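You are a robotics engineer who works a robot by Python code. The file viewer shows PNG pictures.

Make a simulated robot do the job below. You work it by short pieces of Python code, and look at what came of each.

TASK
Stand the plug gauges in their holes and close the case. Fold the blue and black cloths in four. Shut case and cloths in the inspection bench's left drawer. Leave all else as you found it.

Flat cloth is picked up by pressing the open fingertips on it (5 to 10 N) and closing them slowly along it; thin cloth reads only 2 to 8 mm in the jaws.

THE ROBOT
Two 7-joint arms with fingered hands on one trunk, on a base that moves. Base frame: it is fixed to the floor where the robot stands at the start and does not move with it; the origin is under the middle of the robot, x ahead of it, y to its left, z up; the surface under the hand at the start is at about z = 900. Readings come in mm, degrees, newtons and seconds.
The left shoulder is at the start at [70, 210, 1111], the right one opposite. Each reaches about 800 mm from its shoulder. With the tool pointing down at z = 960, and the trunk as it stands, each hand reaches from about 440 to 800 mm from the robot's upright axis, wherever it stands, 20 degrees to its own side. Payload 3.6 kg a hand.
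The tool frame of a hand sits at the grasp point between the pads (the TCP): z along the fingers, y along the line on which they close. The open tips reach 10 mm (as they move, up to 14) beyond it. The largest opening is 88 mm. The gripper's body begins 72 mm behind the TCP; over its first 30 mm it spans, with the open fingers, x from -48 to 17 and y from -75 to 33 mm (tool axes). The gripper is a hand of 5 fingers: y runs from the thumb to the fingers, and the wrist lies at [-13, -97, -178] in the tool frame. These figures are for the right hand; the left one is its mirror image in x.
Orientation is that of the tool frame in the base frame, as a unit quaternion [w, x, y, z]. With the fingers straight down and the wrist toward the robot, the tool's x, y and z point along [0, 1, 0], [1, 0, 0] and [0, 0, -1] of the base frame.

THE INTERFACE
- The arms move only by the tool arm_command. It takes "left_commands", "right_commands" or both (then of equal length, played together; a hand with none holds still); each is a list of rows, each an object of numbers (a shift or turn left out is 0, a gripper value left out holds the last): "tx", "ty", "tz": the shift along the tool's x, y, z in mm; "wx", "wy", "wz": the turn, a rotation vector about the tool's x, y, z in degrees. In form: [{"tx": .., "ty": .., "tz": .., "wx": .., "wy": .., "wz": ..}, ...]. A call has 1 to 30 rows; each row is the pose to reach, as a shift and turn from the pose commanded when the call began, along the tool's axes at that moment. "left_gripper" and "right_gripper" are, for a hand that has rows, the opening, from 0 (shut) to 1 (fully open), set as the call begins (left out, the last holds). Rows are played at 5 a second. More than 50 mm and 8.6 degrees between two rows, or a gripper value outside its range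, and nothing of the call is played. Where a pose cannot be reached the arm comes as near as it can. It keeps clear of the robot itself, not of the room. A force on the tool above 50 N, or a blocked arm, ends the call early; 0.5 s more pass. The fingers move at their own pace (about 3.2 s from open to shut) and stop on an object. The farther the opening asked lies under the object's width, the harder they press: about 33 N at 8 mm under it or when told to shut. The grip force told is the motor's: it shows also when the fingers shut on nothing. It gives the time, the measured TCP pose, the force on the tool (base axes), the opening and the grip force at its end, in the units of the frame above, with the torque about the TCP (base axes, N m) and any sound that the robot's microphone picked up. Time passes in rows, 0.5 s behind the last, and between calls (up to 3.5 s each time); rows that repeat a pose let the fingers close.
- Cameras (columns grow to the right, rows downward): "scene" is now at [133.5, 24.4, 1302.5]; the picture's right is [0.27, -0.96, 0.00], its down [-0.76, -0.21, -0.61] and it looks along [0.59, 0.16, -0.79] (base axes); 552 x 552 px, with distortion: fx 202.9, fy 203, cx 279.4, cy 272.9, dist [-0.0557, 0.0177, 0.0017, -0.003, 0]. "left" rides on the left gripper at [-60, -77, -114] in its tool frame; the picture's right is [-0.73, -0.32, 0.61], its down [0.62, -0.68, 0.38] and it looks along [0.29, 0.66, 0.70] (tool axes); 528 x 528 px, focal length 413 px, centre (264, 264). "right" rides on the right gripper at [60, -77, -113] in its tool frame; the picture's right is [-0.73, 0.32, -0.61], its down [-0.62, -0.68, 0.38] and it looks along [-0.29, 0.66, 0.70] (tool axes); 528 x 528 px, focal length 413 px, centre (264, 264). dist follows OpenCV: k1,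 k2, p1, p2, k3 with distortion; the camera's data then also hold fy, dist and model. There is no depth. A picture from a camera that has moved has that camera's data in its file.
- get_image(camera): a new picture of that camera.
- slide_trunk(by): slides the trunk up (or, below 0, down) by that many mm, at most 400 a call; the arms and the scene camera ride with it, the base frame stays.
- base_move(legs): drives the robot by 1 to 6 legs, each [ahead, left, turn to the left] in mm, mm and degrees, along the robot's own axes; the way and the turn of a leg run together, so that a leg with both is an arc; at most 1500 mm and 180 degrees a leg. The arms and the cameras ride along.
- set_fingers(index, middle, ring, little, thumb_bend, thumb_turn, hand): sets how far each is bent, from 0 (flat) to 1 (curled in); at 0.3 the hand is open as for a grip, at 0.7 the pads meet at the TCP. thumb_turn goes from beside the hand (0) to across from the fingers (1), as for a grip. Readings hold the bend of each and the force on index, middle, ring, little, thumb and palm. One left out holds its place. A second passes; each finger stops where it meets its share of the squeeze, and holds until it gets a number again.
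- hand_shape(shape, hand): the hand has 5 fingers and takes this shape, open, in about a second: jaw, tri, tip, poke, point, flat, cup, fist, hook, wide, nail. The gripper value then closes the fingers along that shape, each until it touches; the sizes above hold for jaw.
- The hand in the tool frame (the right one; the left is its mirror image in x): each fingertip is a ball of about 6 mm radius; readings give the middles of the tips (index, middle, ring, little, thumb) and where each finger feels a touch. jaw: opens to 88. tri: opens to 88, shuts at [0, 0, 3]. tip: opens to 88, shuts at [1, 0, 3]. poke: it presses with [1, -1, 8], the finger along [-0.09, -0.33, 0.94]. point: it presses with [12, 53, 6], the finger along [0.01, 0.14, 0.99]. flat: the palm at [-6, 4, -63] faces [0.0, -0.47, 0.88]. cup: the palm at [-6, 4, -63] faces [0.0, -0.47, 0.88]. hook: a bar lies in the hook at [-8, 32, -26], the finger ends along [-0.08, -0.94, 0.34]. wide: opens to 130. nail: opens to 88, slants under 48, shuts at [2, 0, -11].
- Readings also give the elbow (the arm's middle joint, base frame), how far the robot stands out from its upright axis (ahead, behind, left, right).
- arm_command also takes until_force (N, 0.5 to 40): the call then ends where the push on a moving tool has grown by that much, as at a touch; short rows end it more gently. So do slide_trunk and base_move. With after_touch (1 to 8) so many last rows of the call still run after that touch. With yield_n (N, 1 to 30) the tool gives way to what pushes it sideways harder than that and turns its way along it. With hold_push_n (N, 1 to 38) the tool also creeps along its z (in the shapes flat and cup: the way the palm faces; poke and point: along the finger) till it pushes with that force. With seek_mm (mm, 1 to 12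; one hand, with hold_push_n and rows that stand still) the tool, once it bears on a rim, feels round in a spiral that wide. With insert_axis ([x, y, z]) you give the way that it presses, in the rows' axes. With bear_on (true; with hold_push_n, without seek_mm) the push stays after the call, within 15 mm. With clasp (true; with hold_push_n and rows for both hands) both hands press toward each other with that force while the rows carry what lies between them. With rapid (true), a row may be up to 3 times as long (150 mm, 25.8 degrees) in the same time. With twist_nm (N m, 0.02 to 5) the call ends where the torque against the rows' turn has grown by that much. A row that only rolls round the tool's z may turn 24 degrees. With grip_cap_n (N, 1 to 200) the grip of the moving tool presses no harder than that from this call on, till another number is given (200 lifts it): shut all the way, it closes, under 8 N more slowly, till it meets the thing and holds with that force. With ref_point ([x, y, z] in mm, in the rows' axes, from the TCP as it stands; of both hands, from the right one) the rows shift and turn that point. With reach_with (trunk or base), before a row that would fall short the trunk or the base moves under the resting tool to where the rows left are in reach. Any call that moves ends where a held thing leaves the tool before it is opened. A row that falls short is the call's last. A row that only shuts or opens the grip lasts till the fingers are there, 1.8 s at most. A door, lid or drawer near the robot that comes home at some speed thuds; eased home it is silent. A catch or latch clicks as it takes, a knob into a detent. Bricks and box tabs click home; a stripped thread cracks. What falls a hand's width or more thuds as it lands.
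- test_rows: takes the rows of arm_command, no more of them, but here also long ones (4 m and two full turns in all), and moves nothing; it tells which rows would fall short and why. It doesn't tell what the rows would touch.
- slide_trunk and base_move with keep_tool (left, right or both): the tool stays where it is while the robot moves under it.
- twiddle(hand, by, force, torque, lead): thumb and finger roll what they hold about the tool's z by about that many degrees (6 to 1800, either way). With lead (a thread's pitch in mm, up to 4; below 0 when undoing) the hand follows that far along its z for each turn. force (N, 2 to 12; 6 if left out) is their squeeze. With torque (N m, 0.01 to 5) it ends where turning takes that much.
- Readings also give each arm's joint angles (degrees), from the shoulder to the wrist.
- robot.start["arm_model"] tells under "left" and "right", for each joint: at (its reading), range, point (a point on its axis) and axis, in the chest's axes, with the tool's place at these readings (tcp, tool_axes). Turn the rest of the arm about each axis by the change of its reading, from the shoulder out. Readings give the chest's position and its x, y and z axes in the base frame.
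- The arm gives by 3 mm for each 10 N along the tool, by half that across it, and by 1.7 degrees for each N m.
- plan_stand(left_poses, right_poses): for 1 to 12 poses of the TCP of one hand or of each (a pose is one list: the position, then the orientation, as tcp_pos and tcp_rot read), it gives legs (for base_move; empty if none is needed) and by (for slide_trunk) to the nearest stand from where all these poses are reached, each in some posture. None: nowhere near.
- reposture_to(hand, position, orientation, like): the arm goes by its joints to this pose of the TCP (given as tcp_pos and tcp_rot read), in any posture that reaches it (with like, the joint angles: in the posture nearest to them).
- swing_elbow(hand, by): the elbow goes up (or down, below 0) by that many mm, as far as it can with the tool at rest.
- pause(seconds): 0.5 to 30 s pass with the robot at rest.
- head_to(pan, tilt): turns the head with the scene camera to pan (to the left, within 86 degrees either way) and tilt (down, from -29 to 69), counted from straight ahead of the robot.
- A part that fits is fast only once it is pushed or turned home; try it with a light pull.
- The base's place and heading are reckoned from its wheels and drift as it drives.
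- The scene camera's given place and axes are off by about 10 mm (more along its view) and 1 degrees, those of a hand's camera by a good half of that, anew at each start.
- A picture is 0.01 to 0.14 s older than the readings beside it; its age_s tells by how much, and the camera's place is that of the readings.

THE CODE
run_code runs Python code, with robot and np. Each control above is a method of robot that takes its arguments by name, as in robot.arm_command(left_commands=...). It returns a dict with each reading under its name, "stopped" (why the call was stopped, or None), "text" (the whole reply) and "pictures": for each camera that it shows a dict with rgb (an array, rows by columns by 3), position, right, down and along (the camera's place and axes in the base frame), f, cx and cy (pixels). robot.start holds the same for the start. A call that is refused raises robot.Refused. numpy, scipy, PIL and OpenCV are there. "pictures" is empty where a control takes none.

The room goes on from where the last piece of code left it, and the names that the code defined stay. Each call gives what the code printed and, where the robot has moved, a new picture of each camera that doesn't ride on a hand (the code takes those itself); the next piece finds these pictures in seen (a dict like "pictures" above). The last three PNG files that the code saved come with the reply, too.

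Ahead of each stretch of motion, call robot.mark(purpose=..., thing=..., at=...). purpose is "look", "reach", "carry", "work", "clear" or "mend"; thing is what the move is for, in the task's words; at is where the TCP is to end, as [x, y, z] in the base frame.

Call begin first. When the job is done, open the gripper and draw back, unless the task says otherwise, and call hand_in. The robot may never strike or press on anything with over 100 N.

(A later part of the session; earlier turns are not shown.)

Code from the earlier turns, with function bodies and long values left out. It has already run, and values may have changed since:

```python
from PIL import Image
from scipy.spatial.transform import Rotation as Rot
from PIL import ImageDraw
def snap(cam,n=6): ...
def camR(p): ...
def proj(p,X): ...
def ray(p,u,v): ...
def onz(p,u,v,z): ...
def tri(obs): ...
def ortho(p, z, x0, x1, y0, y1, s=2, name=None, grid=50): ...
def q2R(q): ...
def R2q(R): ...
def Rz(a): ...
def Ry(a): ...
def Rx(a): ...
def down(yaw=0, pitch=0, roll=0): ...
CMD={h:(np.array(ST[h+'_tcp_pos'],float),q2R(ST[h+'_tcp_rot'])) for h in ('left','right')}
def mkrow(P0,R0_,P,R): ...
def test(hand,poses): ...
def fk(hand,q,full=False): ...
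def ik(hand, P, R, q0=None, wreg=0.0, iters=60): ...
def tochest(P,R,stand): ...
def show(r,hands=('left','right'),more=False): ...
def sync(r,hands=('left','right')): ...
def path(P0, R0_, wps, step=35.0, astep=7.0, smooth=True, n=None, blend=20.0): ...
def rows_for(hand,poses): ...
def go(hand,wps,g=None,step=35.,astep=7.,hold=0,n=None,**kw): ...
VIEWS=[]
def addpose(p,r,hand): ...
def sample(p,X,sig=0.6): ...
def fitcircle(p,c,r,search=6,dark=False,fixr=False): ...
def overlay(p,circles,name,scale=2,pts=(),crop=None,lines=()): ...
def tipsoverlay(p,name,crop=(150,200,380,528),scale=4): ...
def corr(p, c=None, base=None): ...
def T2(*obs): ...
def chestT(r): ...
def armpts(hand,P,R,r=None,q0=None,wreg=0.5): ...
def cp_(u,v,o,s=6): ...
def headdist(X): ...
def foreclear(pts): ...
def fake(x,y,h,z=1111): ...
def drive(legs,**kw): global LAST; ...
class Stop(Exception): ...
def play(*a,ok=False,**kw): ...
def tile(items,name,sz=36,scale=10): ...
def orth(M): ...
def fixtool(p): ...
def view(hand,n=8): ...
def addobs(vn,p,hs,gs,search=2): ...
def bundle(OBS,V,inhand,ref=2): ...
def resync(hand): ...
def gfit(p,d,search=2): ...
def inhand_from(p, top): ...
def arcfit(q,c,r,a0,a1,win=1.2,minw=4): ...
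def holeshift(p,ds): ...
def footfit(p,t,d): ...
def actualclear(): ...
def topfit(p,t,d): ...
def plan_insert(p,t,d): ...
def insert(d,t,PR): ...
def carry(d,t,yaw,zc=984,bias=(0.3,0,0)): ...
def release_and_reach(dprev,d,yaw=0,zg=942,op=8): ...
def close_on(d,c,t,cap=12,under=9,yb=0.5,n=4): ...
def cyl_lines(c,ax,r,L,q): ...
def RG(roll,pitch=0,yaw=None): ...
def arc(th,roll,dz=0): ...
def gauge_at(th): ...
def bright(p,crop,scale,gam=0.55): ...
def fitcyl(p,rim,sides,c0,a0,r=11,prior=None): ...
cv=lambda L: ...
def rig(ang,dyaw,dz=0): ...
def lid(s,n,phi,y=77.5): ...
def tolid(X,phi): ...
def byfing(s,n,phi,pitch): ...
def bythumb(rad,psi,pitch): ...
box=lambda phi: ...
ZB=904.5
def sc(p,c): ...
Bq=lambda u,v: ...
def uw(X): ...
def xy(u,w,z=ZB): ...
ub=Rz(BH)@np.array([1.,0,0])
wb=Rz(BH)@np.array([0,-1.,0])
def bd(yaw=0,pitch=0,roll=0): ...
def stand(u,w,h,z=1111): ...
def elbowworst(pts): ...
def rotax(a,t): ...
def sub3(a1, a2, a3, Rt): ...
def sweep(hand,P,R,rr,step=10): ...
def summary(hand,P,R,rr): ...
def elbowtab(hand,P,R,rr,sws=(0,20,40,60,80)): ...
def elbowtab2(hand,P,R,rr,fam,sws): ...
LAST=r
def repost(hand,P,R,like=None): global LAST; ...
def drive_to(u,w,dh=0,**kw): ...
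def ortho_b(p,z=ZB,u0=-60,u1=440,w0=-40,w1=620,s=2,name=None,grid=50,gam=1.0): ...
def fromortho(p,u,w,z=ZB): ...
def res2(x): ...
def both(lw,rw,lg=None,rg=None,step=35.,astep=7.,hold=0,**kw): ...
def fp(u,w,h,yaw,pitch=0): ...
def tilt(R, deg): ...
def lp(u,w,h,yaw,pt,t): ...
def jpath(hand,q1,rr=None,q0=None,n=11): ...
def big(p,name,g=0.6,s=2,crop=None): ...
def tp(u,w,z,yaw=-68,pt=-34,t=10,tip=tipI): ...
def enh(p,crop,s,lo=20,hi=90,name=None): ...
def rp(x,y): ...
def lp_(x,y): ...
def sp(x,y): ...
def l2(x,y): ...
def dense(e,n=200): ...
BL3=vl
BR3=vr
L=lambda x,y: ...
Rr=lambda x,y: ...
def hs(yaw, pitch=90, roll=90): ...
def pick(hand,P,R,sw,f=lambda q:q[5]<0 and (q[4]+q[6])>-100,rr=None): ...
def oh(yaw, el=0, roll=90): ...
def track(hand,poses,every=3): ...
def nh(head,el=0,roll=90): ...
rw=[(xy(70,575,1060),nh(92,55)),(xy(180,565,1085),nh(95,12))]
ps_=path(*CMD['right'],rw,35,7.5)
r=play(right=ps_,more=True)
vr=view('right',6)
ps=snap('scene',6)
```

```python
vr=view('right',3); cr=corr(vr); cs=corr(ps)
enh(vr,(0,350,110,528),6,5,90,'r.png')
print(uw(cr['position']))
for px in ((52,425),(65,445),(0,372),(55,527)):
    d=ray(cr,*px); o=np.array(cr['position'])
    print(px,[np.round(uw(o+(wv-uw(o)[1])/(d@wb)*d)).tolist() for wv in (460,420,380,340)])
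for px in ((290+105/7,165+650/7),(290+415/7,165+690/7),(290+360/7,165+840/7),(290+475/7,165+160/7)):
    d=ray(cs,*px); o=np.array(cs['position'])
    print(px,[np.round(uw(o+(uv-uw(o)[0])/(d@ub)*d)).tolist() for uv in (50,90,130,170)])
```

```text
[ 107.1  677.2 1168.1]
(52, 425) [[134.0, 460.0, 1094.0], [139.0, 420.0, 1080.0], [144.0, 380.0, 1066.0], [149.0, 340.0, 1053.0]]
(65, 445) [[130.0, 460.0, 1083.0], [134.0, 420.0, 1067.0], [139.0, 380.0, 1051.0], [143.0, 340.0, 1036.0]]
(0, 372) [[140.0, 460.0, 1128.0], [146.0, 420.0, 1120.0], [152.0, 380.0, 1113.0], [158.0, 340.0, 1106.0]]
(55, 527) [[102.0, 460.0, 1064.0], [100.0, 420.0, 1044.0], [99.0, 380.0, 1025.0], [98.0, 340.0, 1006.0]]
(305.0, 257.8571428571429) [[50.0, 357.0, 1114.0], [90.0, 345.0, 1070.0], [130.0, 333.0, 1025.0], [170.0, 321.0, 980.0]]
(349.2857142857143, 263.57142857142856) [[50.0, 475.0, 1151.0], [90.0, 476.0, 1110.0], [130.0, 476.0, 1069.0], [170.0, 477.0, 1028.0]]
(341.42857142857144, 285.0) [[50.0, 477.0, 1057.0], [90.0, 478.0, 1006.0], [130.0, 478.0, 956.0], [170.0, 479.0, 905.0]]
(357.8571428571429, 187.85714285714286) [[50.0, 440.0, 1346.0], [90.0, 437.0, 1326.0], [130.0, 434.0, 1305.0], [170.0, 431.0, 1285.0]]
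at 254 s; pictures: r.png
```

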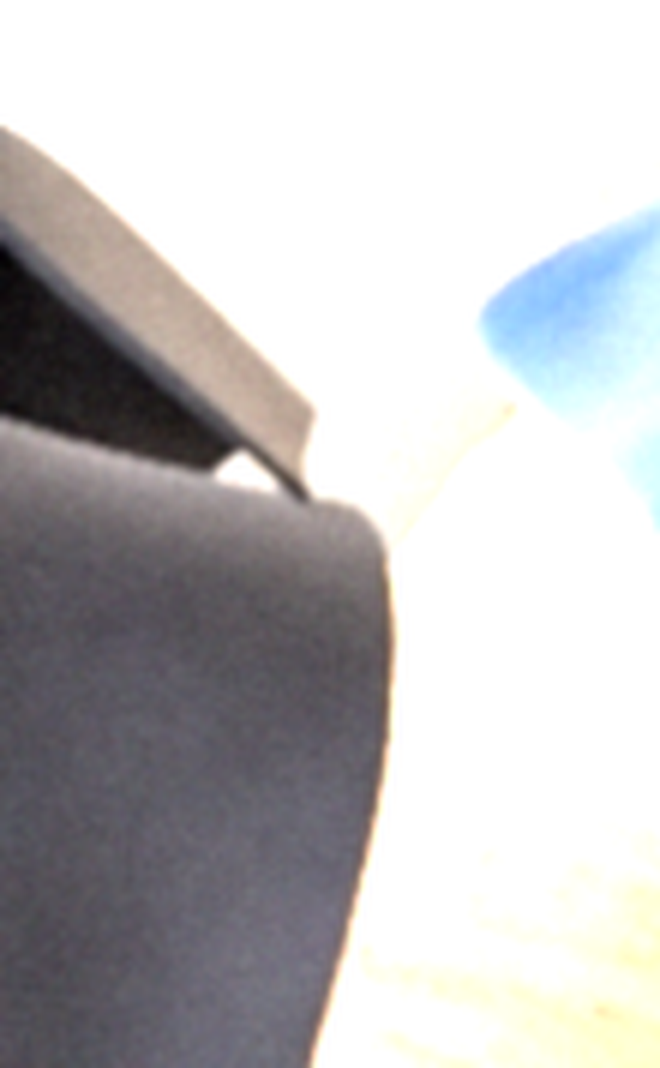

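```python
lw=[fp(175,385,410,-55,52)]
pl=path(*CMD['left'],lw,12,4.5); track('left',pl,3); print(test('left',pl))
robot.mark(purpose='carry',thing='black cloth',at=[float(x) for x in lw[-1][0]])
r=play(left=pl,more=True); print(uw(r['left_elbow']))
vr=view('right',1); big(vr,'r.png',0.55,2)
```

```text
0 [ 109.  399. 1323.] [46, 23, -36, 118, 16, -53, 31] err 0.0 m 26 elb [-236.  162. 1172.] wr [ -76.  324. 1356.]
3 [ 133.  394. 1323.] [54, 31, -42, 107, 43, -34, 19] err 0.0 m 37 elb [-234.  123. 1214.] wr [ -31.  279. 1356.]
6 [ 156.  389. 1323.] [67, 35, -55, 91, 96, -23, -24] err 0.0 m 53 elb [-222.  106. 1266.] wr [  22.  240. 1356.]
9 [ 175.  385. 1323.] [63, 23, -38, 74, 109, -45, -50] err 0.0 m 36 elb [-193.  155. 1243.] wr [  71.  214. 1356.]
every row is in reach
left fingertips at the last pose, as now bent (base frame): [[702.0, 399.0, 1325.0], [707.0, 423.0, 1314.0], [724.0, 421.0, 1318.0], [733.0, 434.0, 1326.0], [698.0, 408.0, 1322.0]]
  NOTE left off by [-1.4 -0.  -3. ]
t 257.4 stopped: None
  left P [ 703.2  412.2 1320. ] z [0.309, -0.724, -0.617] y [0.242, -0.567, 0.787] F [-1.9, 1.3, 2.4] gap 0.0 grip 2.9 ff [0.1, 0.0, 0.0, 0.0, 0.1, 0.0]
   q [64.1, 25.3, -42.9, 75.5, 112.6, -41.7, -50.0] elbow [390.0, 729.0, 1249.0] tips [[-8.1, 2.1, 0.0], [8.8, -1.6, -1.2], [23.2, 1.9, -0.7], [36.4, 4.4, -9.7], [0.1, 8.4, -2.3]] bend [0.72, 0.73, 0.71, 0.71, 0.7, 1.0] T [0.27, 0.2, 0.17]
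  extra {"left joints allow a turn about the tool's z of": [50.0, -20.0]}
[-199.4  141.8 1249. ]
at 257 s; pictures: scene, r.png
```

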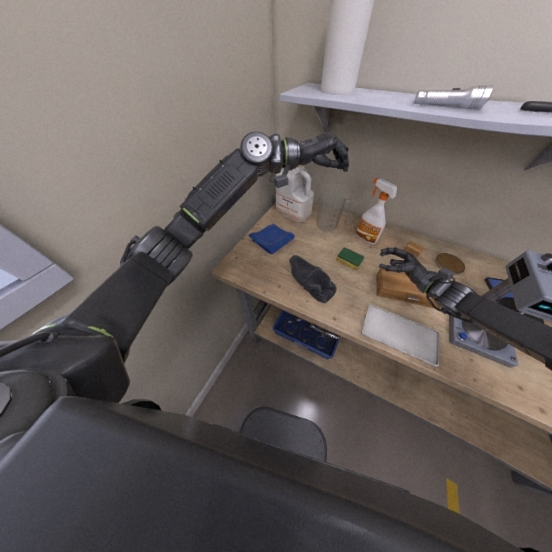

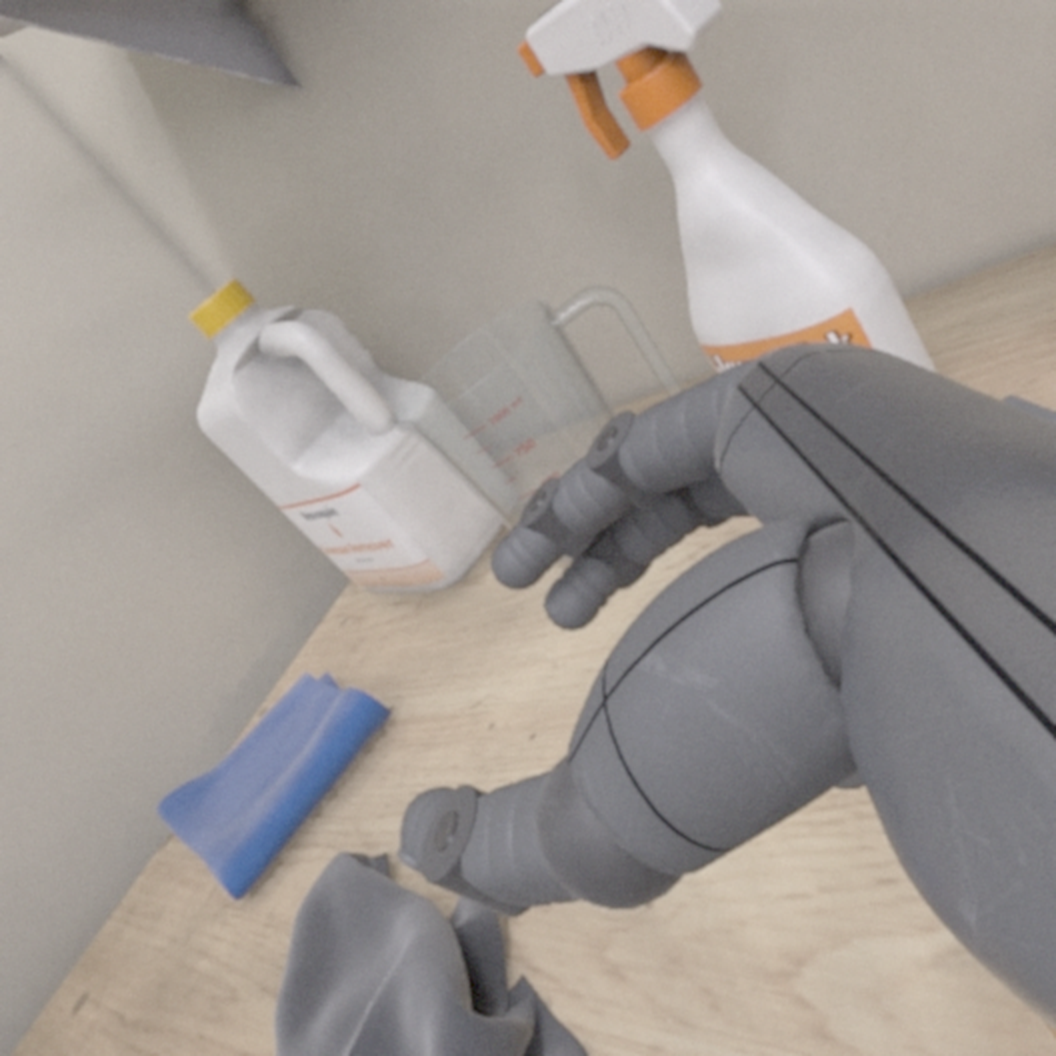

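```python
ps=snap('scene',24); vr=view('right',12); vl=view('left',4)
enh(ps,(280,245,350,312),15,15,120,'s.png')
enh(vr,(120,410,310,528),6,5,90,'r.png')
ortho_b(corr(ps),ZB+3,-20,320,150,600,3,'b.png',50,0.5)
```

```text
at 257 s; pictures: s.png, r.png, b.png
```

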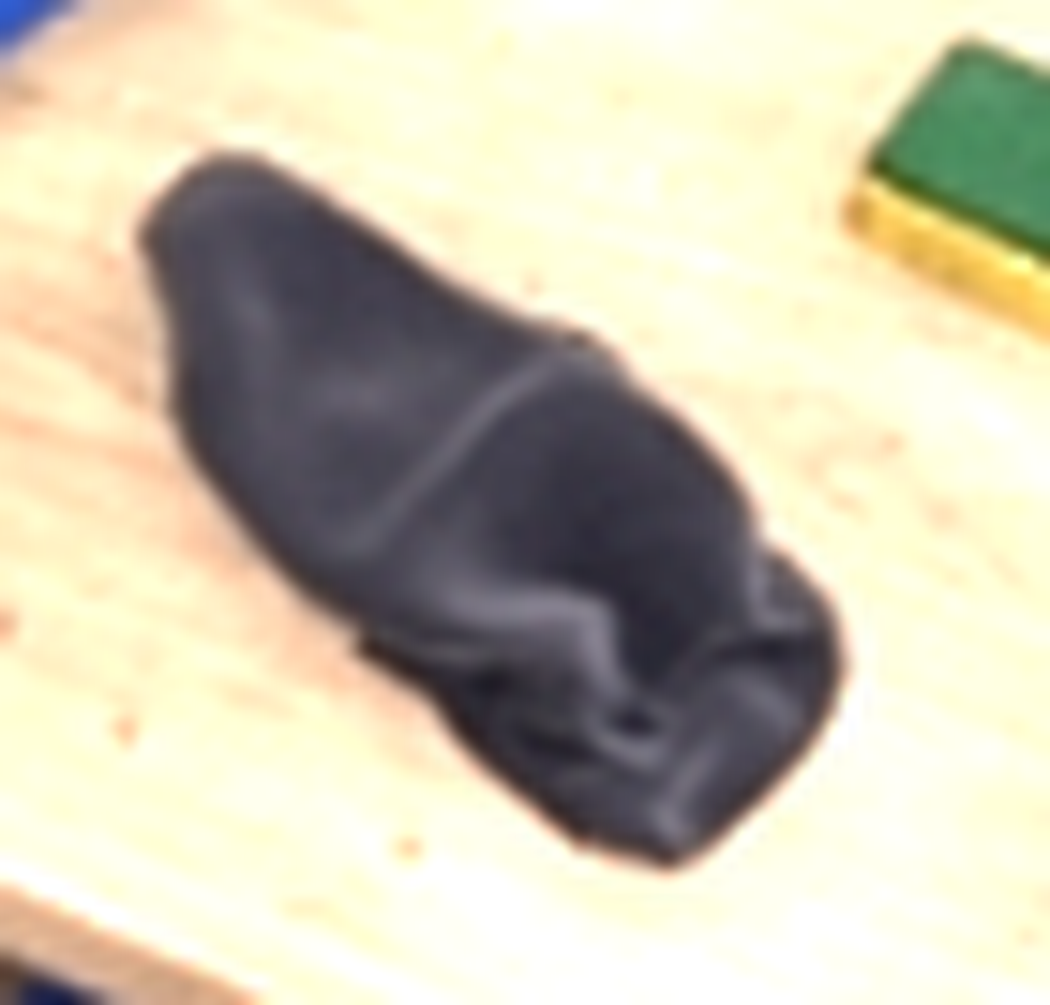

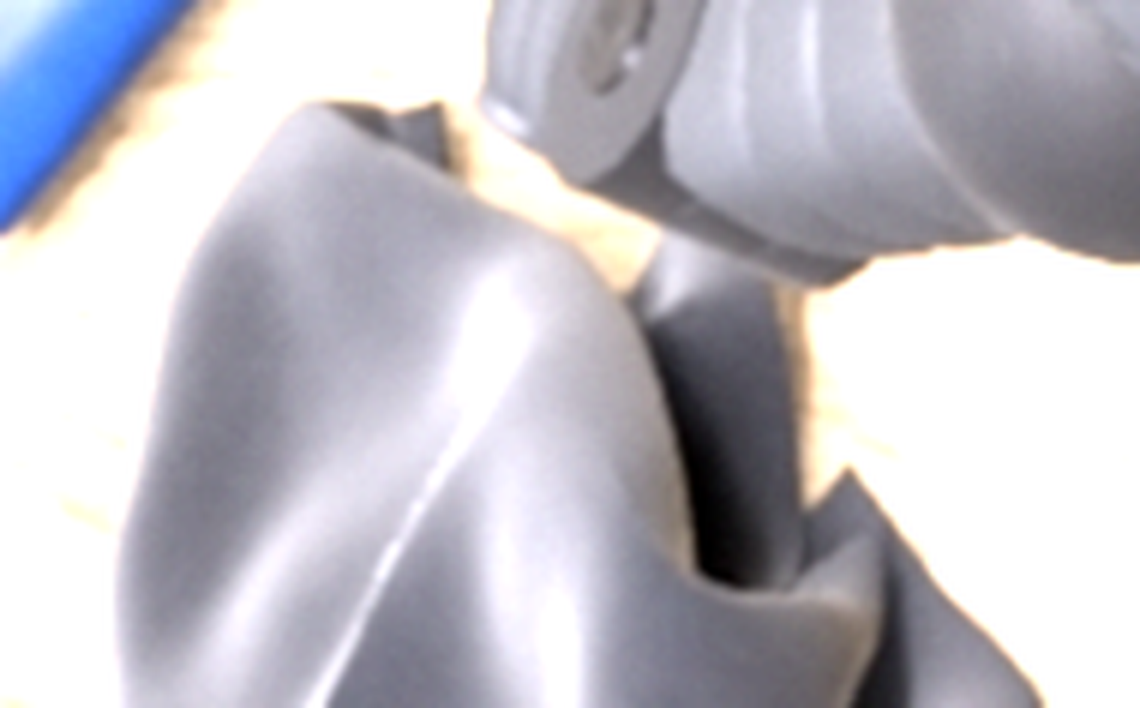

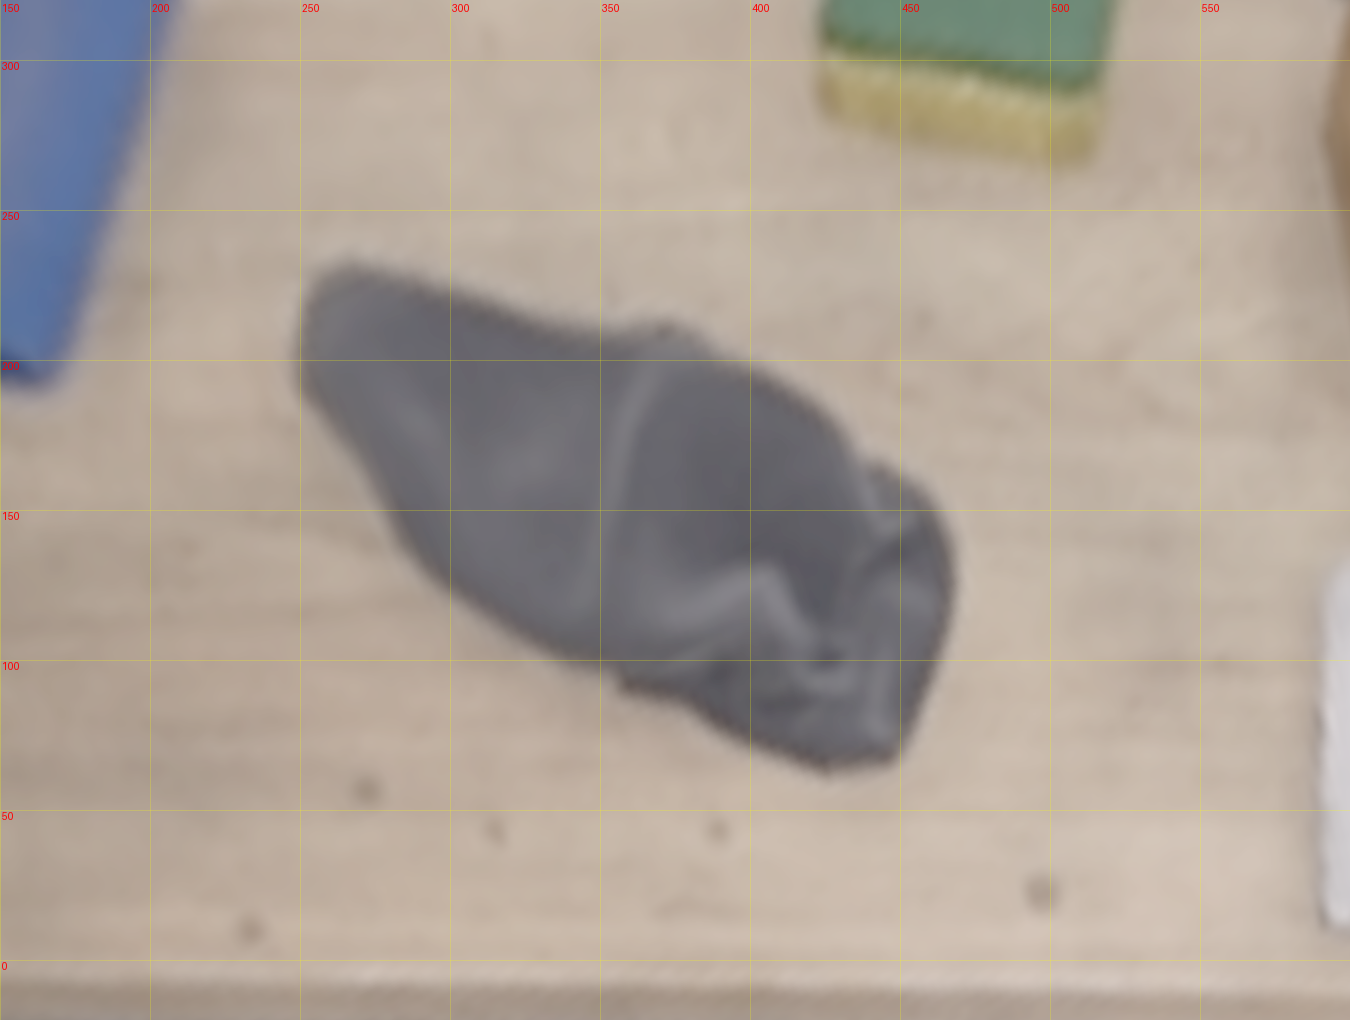

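```python
def fakeview(hand,P,R):
    v=vl if hand=='left' else vr
    c=corr(v); q=dict(c); T=R@v['R'].T
    q['position']=P+T@(np.array(c['position'])-v['P'])
    for k in ('right','down','along'): q[k]=T@np.array(c[k])
    return q
OUT=[xy(230,262,905),xy(195,245,905),xy(130,290,905),xy(90,355,905),xy(62,430,905),xy(70,450,905),xy(130,468,905),xy(168,440,905),xy(205,375,905),xy(230,262,905)]
def preview(c,name='a.png'):
    I=Image.new('RGB',(528*3,528*((len(c)+2)//3)))
    for i,(hand,P,R) in enumerate(c):
        v=BL3 if hand=='left' else BR3
        im=Image.fromarray(v['rgb']); d=ImageDraw.Draw(im); q=fakeview(hand,P,R)
        uv=proj(q,np.array(OUT)); d.line([tuple(x) for x in uv],fill=(0,255,0),width=2); d.ellipse([uv[0][0]-4,uv[0][1]-4,uv[0][0]+4,uv[0][1]+4],fill=(255,0,0))
        d.text((5,5),str(np.round(uw(q['position']))),fill=(255,255,0))
        I.paste(im,(528*(i%3),528*(i//3)))
    I.save(name)
preview([('left',*fp(190,220,130,-50,5)),('left',*fp(215,225,110,-70,0)),('left',*fp(140,230,140,-30,0)),
         ('right',xy(150,500,1030),nh(115,45)),('right',*fp(170,490,120,80,0)),('right',xy(190,500,1030),bd(60,0,25))])
```

```text
at 257 s; pictures: a.png
```

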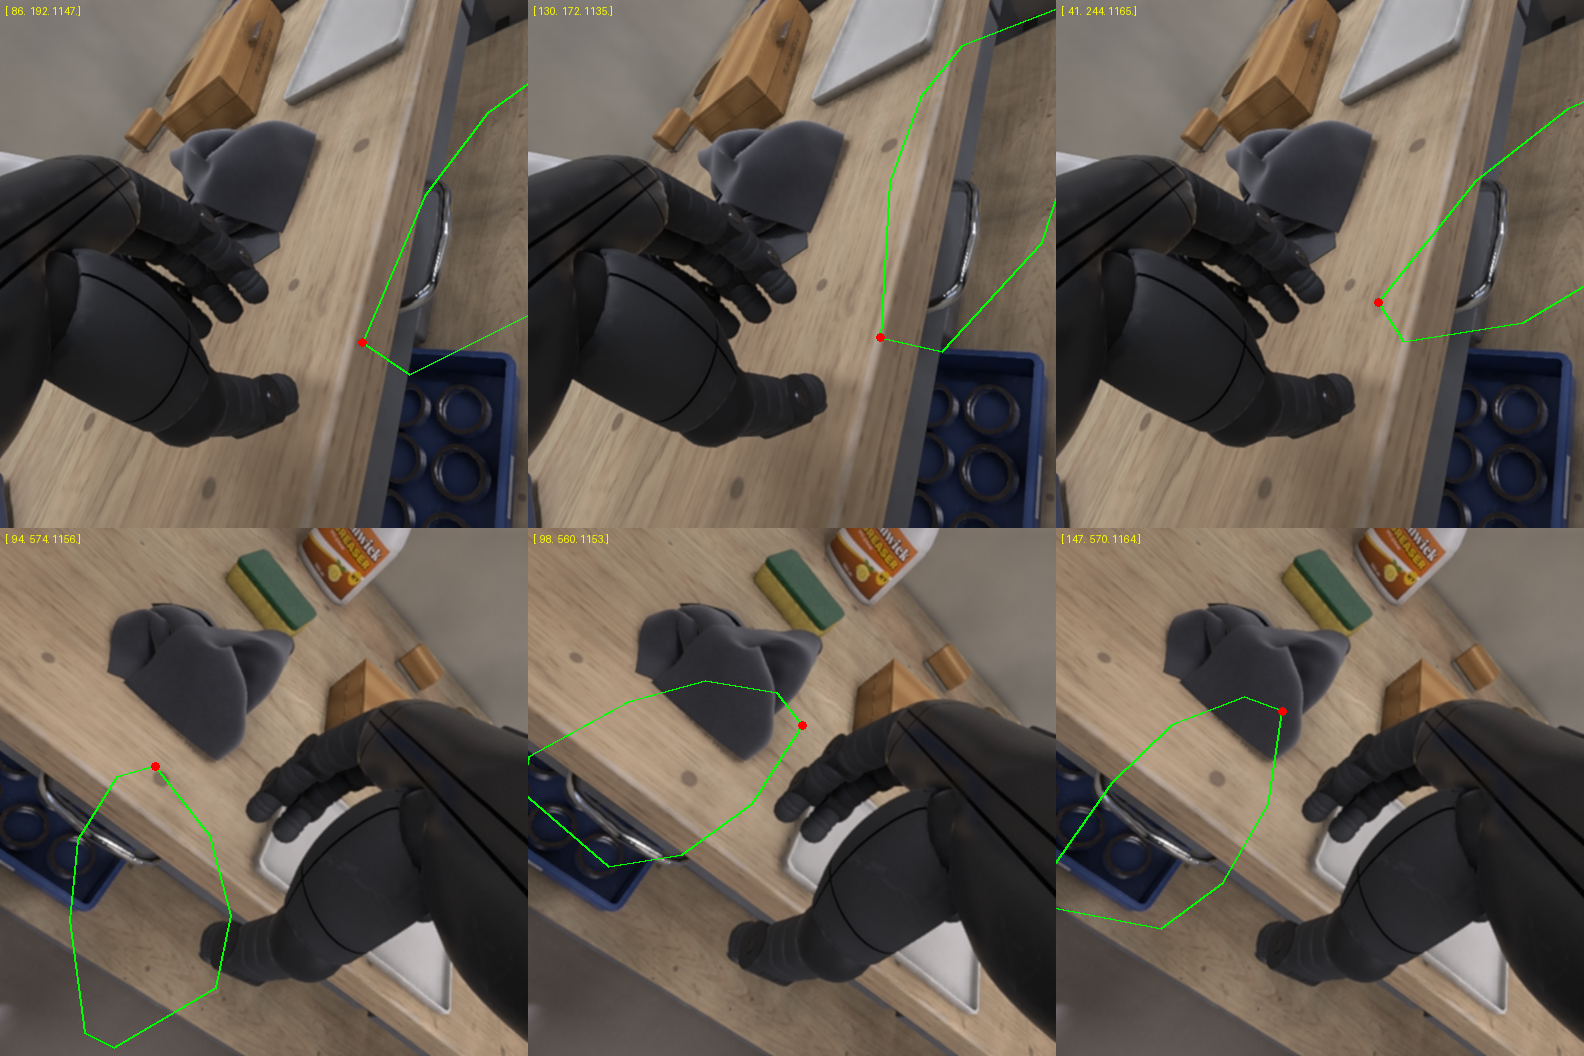

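```python
preview([('left',*fp(130,215,100,-60,8)),('left',*fp(160,200,90,-75,8)),('left',*fp(110,240,110,-45,5))])
lw=[fp(160,300,250,-58,28),fp(150,215,95,-65,8)]
pl=path(*CMD['left'],lw,35,7); track('left',pl,3); print(test('left',pl))
rw=[(xy(150,505,1030),nh(112,45))]
pr=path(*CMD['right'],rw,35,7,n=len(pl)); track('right',pr,3); print(test('right',pr))
```

```text
0 [ 174.  377. 1307.] [63, 24, -40, 73, 110, -46, -51] err 0.0 m 35 elb [-196.  148. 1244.] wr [  71.  206. 1349.]
3 [ 165.  331. 1221.] [61, 27, -41, 67, 107, -57, -55] err 0.0 m 24 elb [-207.  139. 1235.] wr [  75.  170. 1306.]
6 [ 158.  285. 1135.] [62, 28, -49, 56, 108, -63, -65] err 0.0 m 18 elb [-206.  136. 1241.] wr [  86.  139. 1257.]
9 [ 153.  238. 1049.] [67, 21, -59, 31, 110, -69, -83] err 0.0 m 12 elb [-180.  167. 1253.] wr [ 102.  112. 1200.]
11 [ 150.  215. 1008.] [67, 17, -61, 21, 108, -69, -90] err 9.0 m 12 elb [-171.  185. 1252.] wr [  99.  106. 1173.]
left hand would fall short: row 11, 12 (row 11: the arm is stretched; short by 6.0 mm and 1.0 degrees; the last pose is in reach with the trunk moved by -50.0 mm; with reach_with the robot looks for a place from which the rows are in reach)
left fingertips at the last pose, as now bent (base frame): [[707.0, 581.0, 1005.0], [723.0, 588.0, 1006.0], [737.0, 588.0, 1005.0], [750.0, 590.0, 1016.0], [716.0, 577.0, 1007.0]]
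0 [ 179.  562. 1082.] [71, 49, -107, 75, -133, -27, -67] err 0.0 m 31 elb [-100.  886. 1273.] wr [ 100.  747. 1112.]
3 [ 170.  546. 1067.] [80, 45, -119, 76, -130, -25, -71] err 0.0 m 28 elb [ -83.  869. 1298.] wr [ 105.  730. 1122.]
6 [ 162.  529. 1052.] [85, 41, -126, 76, -133, -21, -72] err 0.0 m 21 elb [ -71.  851. 1314.] wr [ 108.  708. 1133.]
9 [ 154.  513. 1037.] [90, 36, -133, 76, -135, -17, -71] err 0.0 m 14 elb [ -59.  827. 1332.] wr [ 110.  681. 1143.]
11 [ 150.  505. 1030.] [92, 33, -136, 76, -135, -15, -71] err 0.0 m 11 elb [ -53.  812. 1341.] wr [ 111.  666. 1147.]
every row is in reach
right fingertips at the last pose, as now bent (base frame): [[680.0, 313.0, 1033.0], [682.0, 301.0, 1024.0], [656.0, 252.0, 1050.0], [657.0, 242.0, 1047.0], [625.0, 297.0, 1030.0]]
at 257 s; pictures: scene, a.png
```

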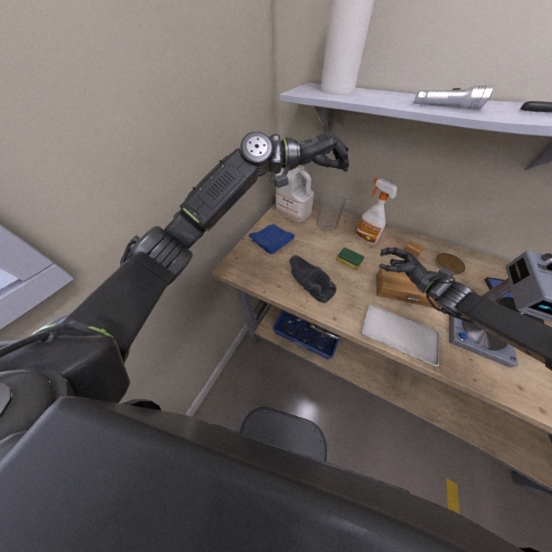

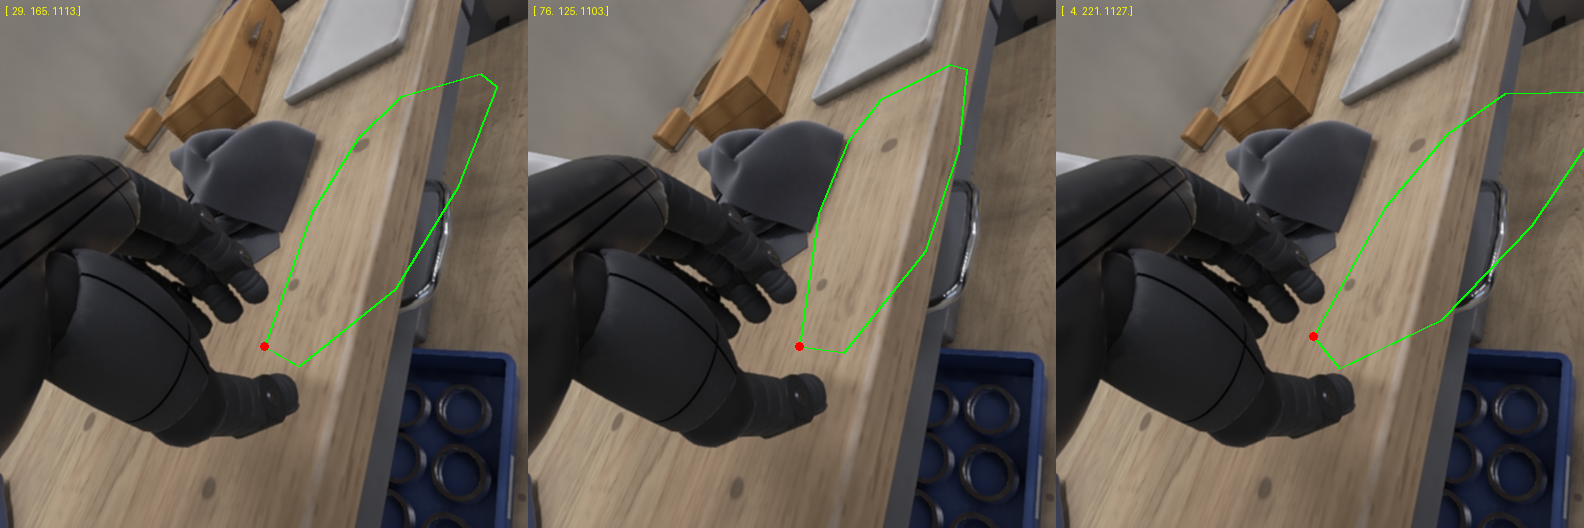

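```python
lw=[fp(150,305,250,-53,28),fp(135,232,100,-50,8)]
print(test('left',lw))
robot.mark(purpose='mend',thing='black cloth',at=[float(x) for x in lw[-1][0]])
r=both(lw,rw,lg=0.4,step=35,astep=7,grip_cap_n=10)
vl=view('left',16); vr=view('right',16); KL=vl; KR=vr
enh(vl,(230,40,528,420),3.2,5,80,'l.png'); enh(vr,(0,180,300,528),3.5,5,80,'r.png')
```

```text
every row is in reach
left fingertips at the last pose, as now bent (base frame): [[690.0, 566.0, 1010.0], [703.0, 576.0, 1011.0], [717.0, 580.0, 1010.0], [729.0, 586.0, 1021.0], [700.0, 564.0, 1012.0]]
  NOTE left off by [-1.5  2.  -3.3]
t 260.7 stopped: None
  left P [ 696.3  572.2 1009.7] z [0.063, -0.12, -0.991] y [0.465, -0.875, 0.136] F [-0.8, 0.7, 1.1] gap 34.7 grip 0.1 ff [0.0, 0.0, 0.0, 0.0, 0.0, 0.0]
  right P [ 654.2  301.  1031.3] z [-0.12, 0.698, -0.706] y [0.986, 0.169, 0.0] F [-1.3, -0.1, 1.8] gap 43.8 grip 0.1 ff [0.1, 0.0, 0.0, 0.1, 0.1, 0.1]
  extra {"left joints allow a turn about the tool's z of": [20.0, -160.0], "right joints allow a turn about the tool's z of": [20.0, -60.0]}
  elbows [-228.5  125.6 1221. ] [ -61.4  823.  1332. ]
at 261 s; pictures: scene, l.png, r.png
```

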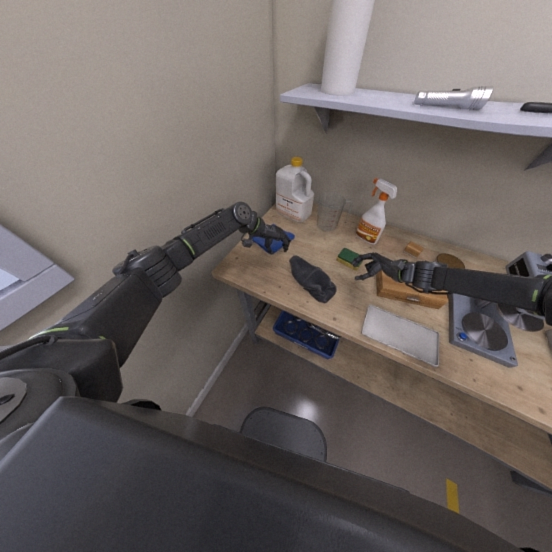

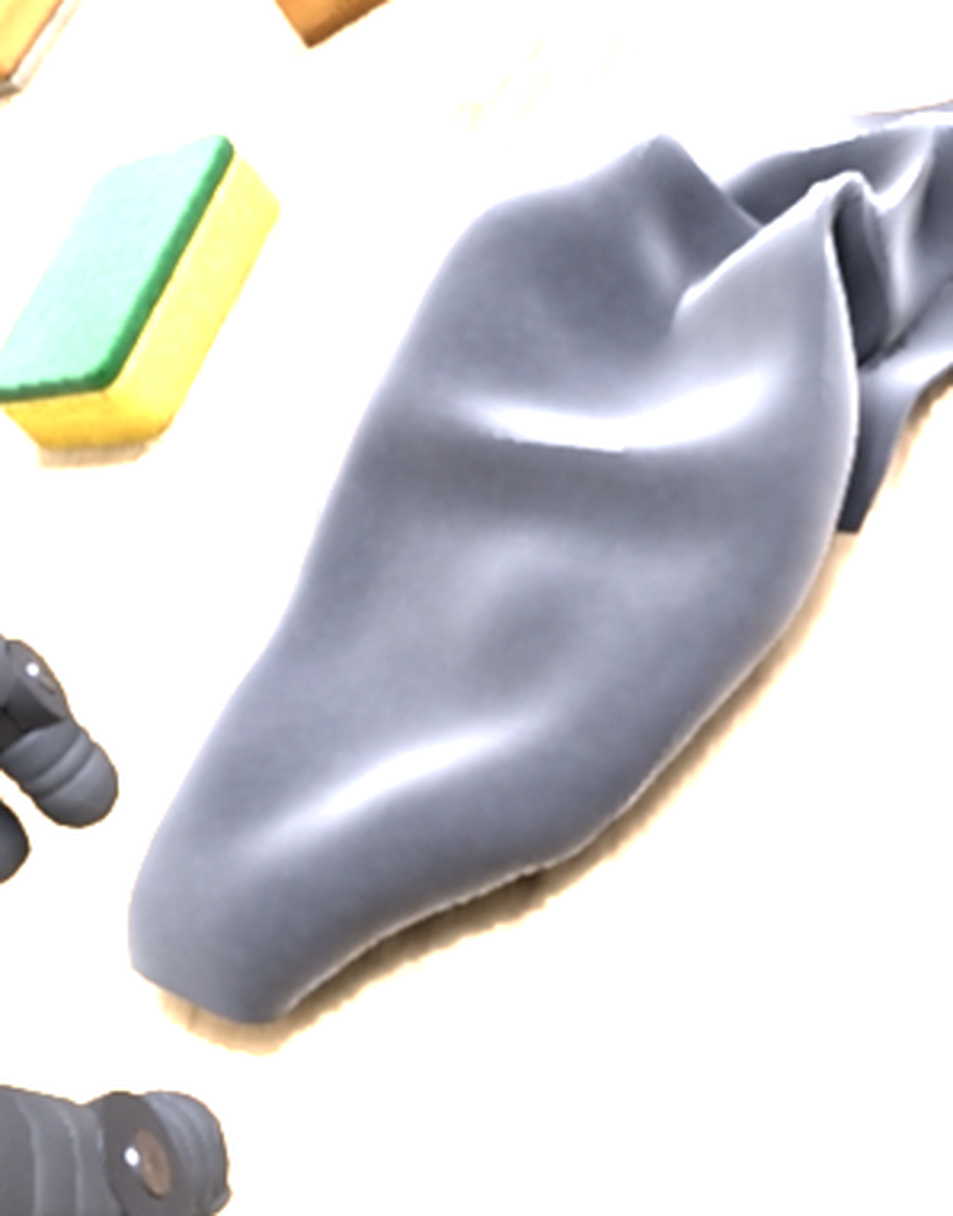

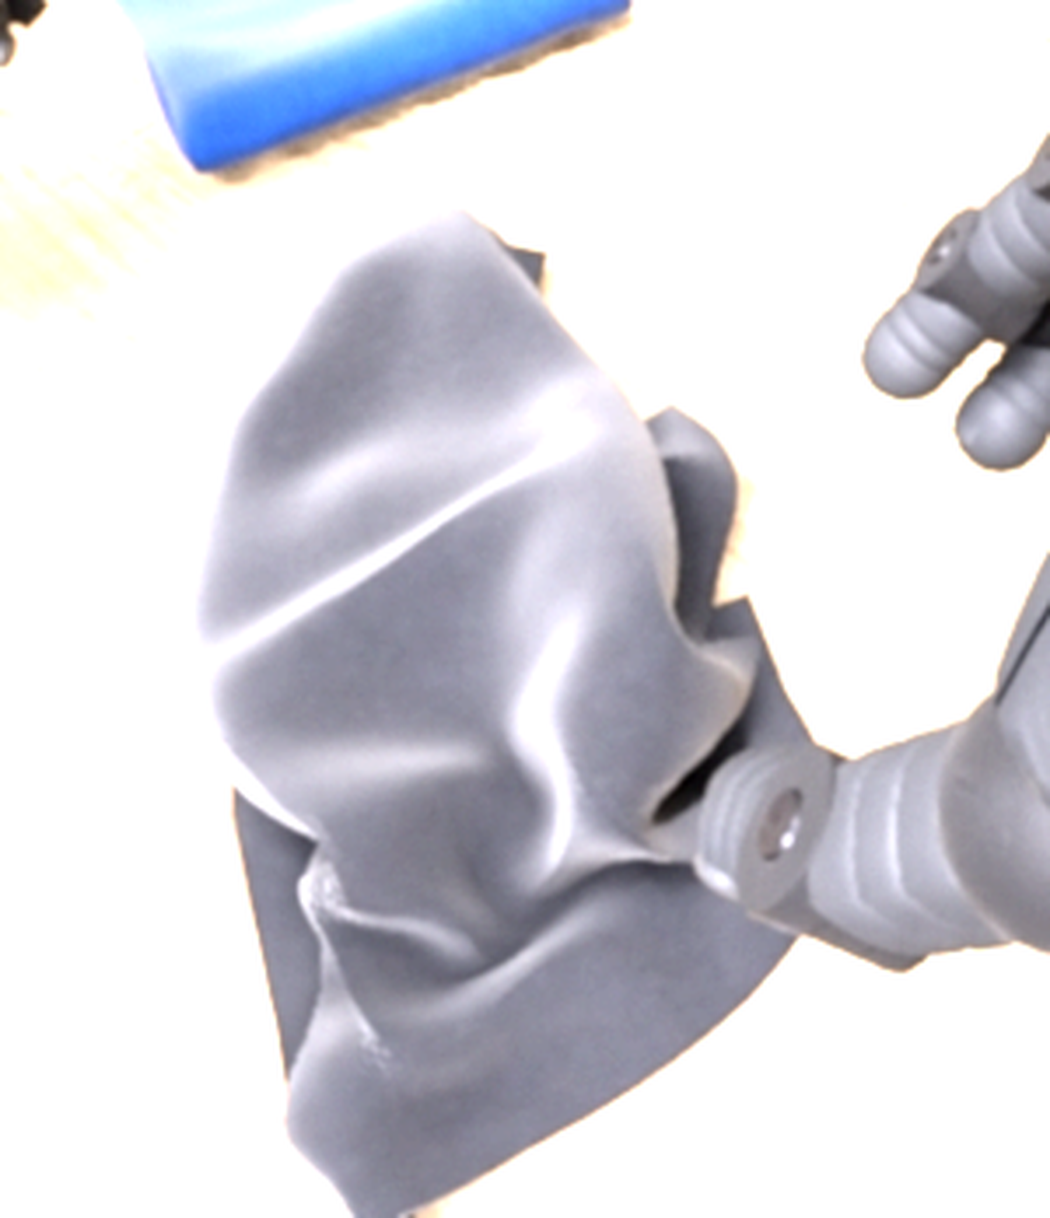

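```python
cl=corr(KL); cr=corr(KR); ps=snap('scene',24); cs=corr(ps)
def ob(c,lo,hi,z=ZB+1.5,box=(50,220,320,490),s=5):
    q=dict(c); q['rgb']=(np.clip((c['rgb'].astype(float)-lo)/(hi-lo),0,1)*255).astype(np.uint8)
    return ortho_b(q,z,*box,s,None,10,1.0)
A=ob(cl,0,100); B=ob(cr,0,100); Cc=ob(cs,10,130)
I=Image.new('RGB',(A.width*2,A.height)); I.paste(A,(0,0)); I.paste(B,(A.width,0)); I.save('a.png'); Cc.save('b.png')
L=lambda x,y:(cl,230+x/3.2,40+y/3.2); Rr=lambda x,y:(cr,x/3.5,180+y/3.5)
for n,o in dict(Y=[L(858,531),Rr(235,790)],peak=[L(850,178),Rr(322,885)],peak2=[L(660,135),Rr(750,680)]).items():
    X,e=tri(o); print(n,np.round(uw(X),1),np.round(e,1))
print(uw(cl['position']),uw(cr['position']))
```

```text
Y [ 93.1 356.5 898.4] [2.8 2.8]
peak [ 92.2 411.3 929.3] [1.4 1.4]
peak2 [148.1 446.6 929.7] [14.2 14.2]
[  25.4  198.5 1109.5] [  89.7  575.7 1157.7]
at 261 s; pictures: a.png, b.png
```

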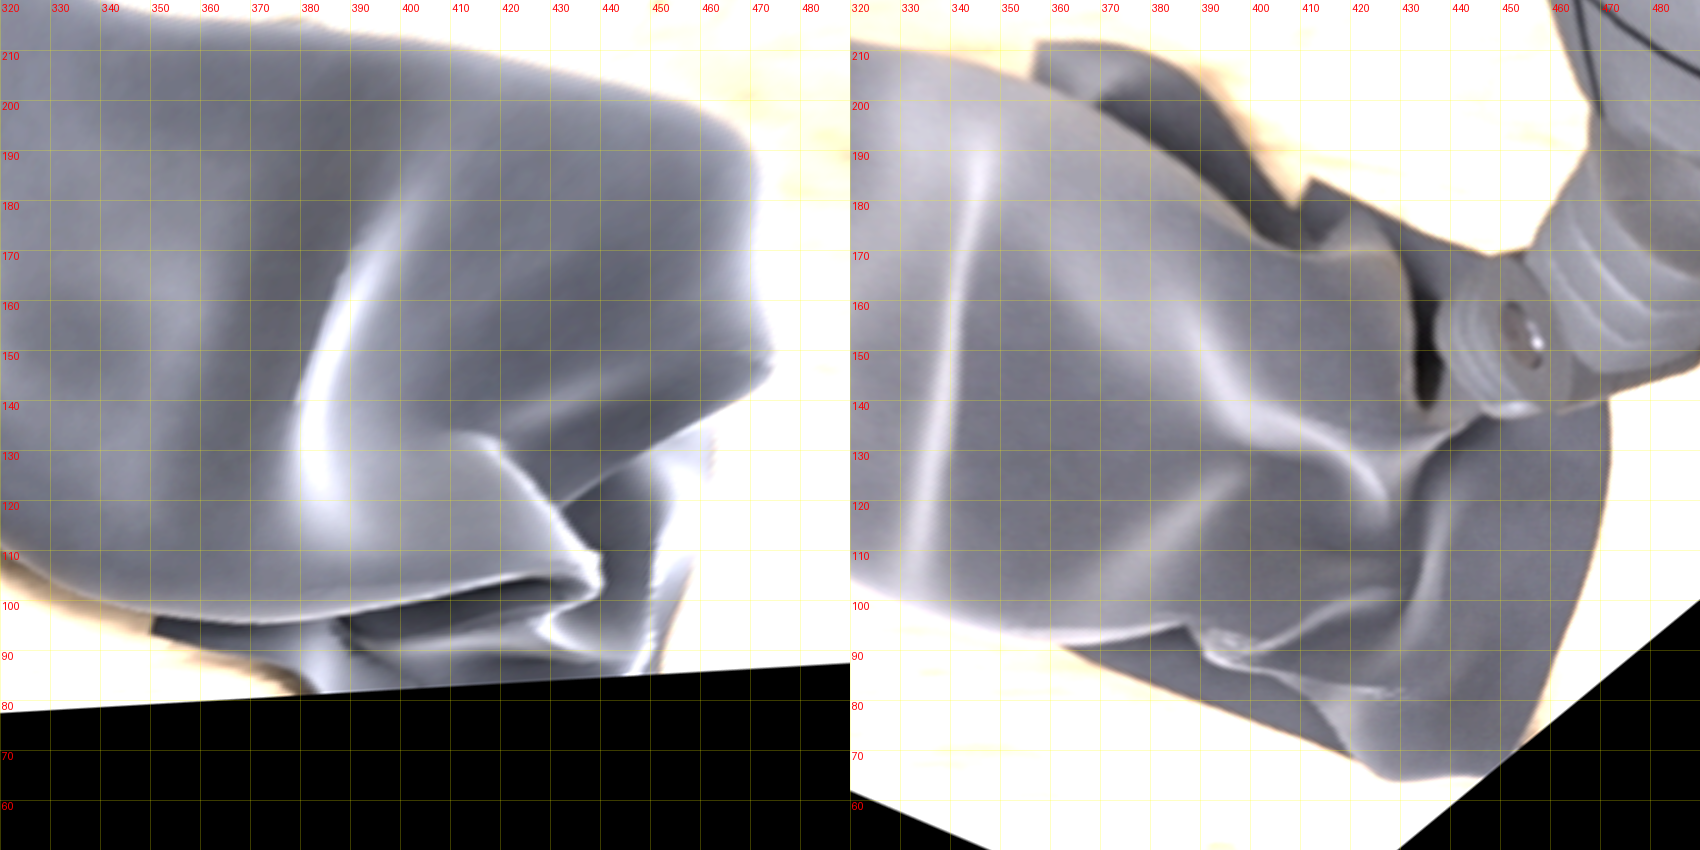

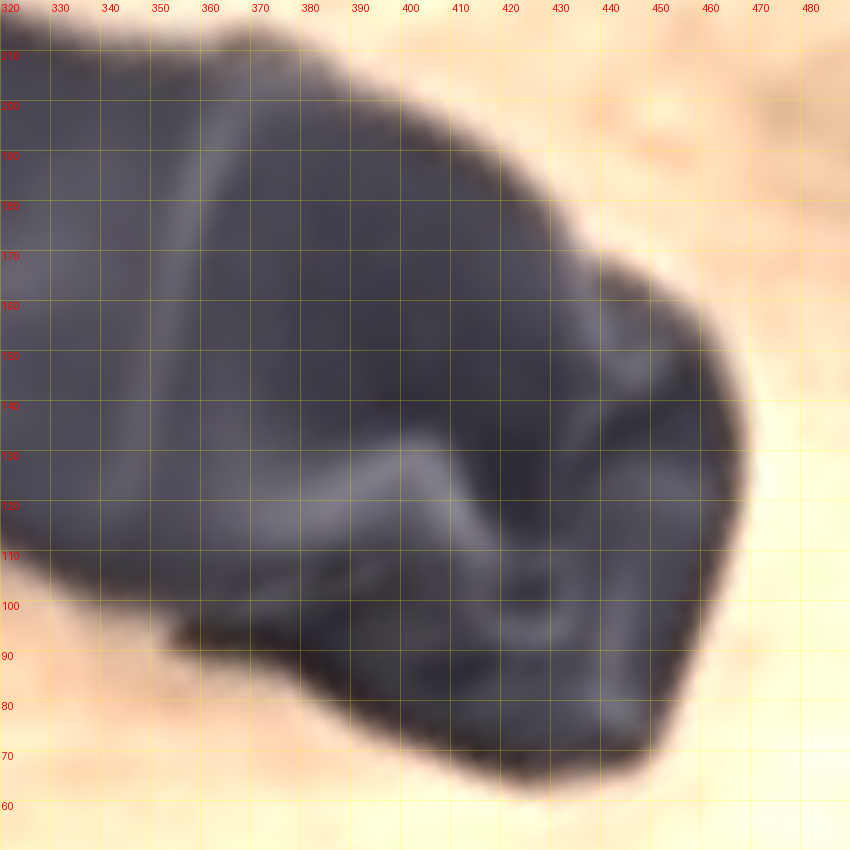

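```python
print([(v['hand'],np.round(uw(v['P'])).tolist()) for v in VIEWS[-6:]])
KR0=[v for v in VIEWS if v['hand']=='right' and abs(v['P'][2]-1085.7)<2][-1]; c0=corr(KR0)
R0p=lambda x,y:(c0,120+x/6,410+y/6)
for n,o in dict(A2=[R0p(440,104),Rr(544,254)],tipfold=[R0p(310,102),Rr(460,210),L(130,960)],X=[R0p(850,468),Rr(748,597)],bulge=[R0p(880,535),Rr(755,645)],Lc=[R0p(640,310),Rr(655,455)]).items():
    X,e=tri(o); print(n,np.round(uw(X),1),np.round(e,1))
for z in (906,912,920,930): print(z,np.round(uw(onz(*Rr(544,254),z))),np.round(uw(onz(*L(130,960),z))),np.round(uw(onz(*L(265,1020),z))))
box=(140,260,220,400)
A=ob(cl,0,100,box=box); B=ob(cr,0,100,box=box); Cc=ob(cs,10,130,box=box); D=ob(c0,0,100,box=box)
I=Image.new('RGB',(A.width*2,A.height*2)); I.paste(A,(0,0)); I.paste(B,(A.width,0)); I.paste(Cc,(0,A.height)); I.paste(D,(A.width,A.height)); I.save('a.png')
enh(KR0,(150,410,220,470),14,5,80,'r.png')
```

```text
[('right', [179.0, 565.0, 1086.0]), ('right', [179.0, 565.0, 1086.0]), ('right', [179.0, 565.0, 1086.0]), ('left', [174.0, 385.0, 1320.0]), ('left', [133.0, 230.0, 1010.0]), ('right', [149.0, 504.0, 1032.0])]
A2 [225.3 291.5 910. ] [0.4 0.4]
tipfold [221.6 259.2 913.6] [1.  0.8 1. ]
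X [185.7 410.1 901.6] [0.2 0.2]
bulge [178.3 420.  901.8] [0. 0.]
Lc [193.8 376.5 918.4] [0.6 0.6]
906 [228. 287. 906.] [231. 261. 906.] [190. 252. 906.]
912 [225. 293. 912.] [225. 260. 912.] [185. 251. 912.]
920 [220. 303. 920.] [217. 257. 920.] [179. 249. 920.]
930 [215. 314. 930.] [206. 254. 930.] [171. 246. 930.]
at 261 s; pictures: a.png, r.png
```

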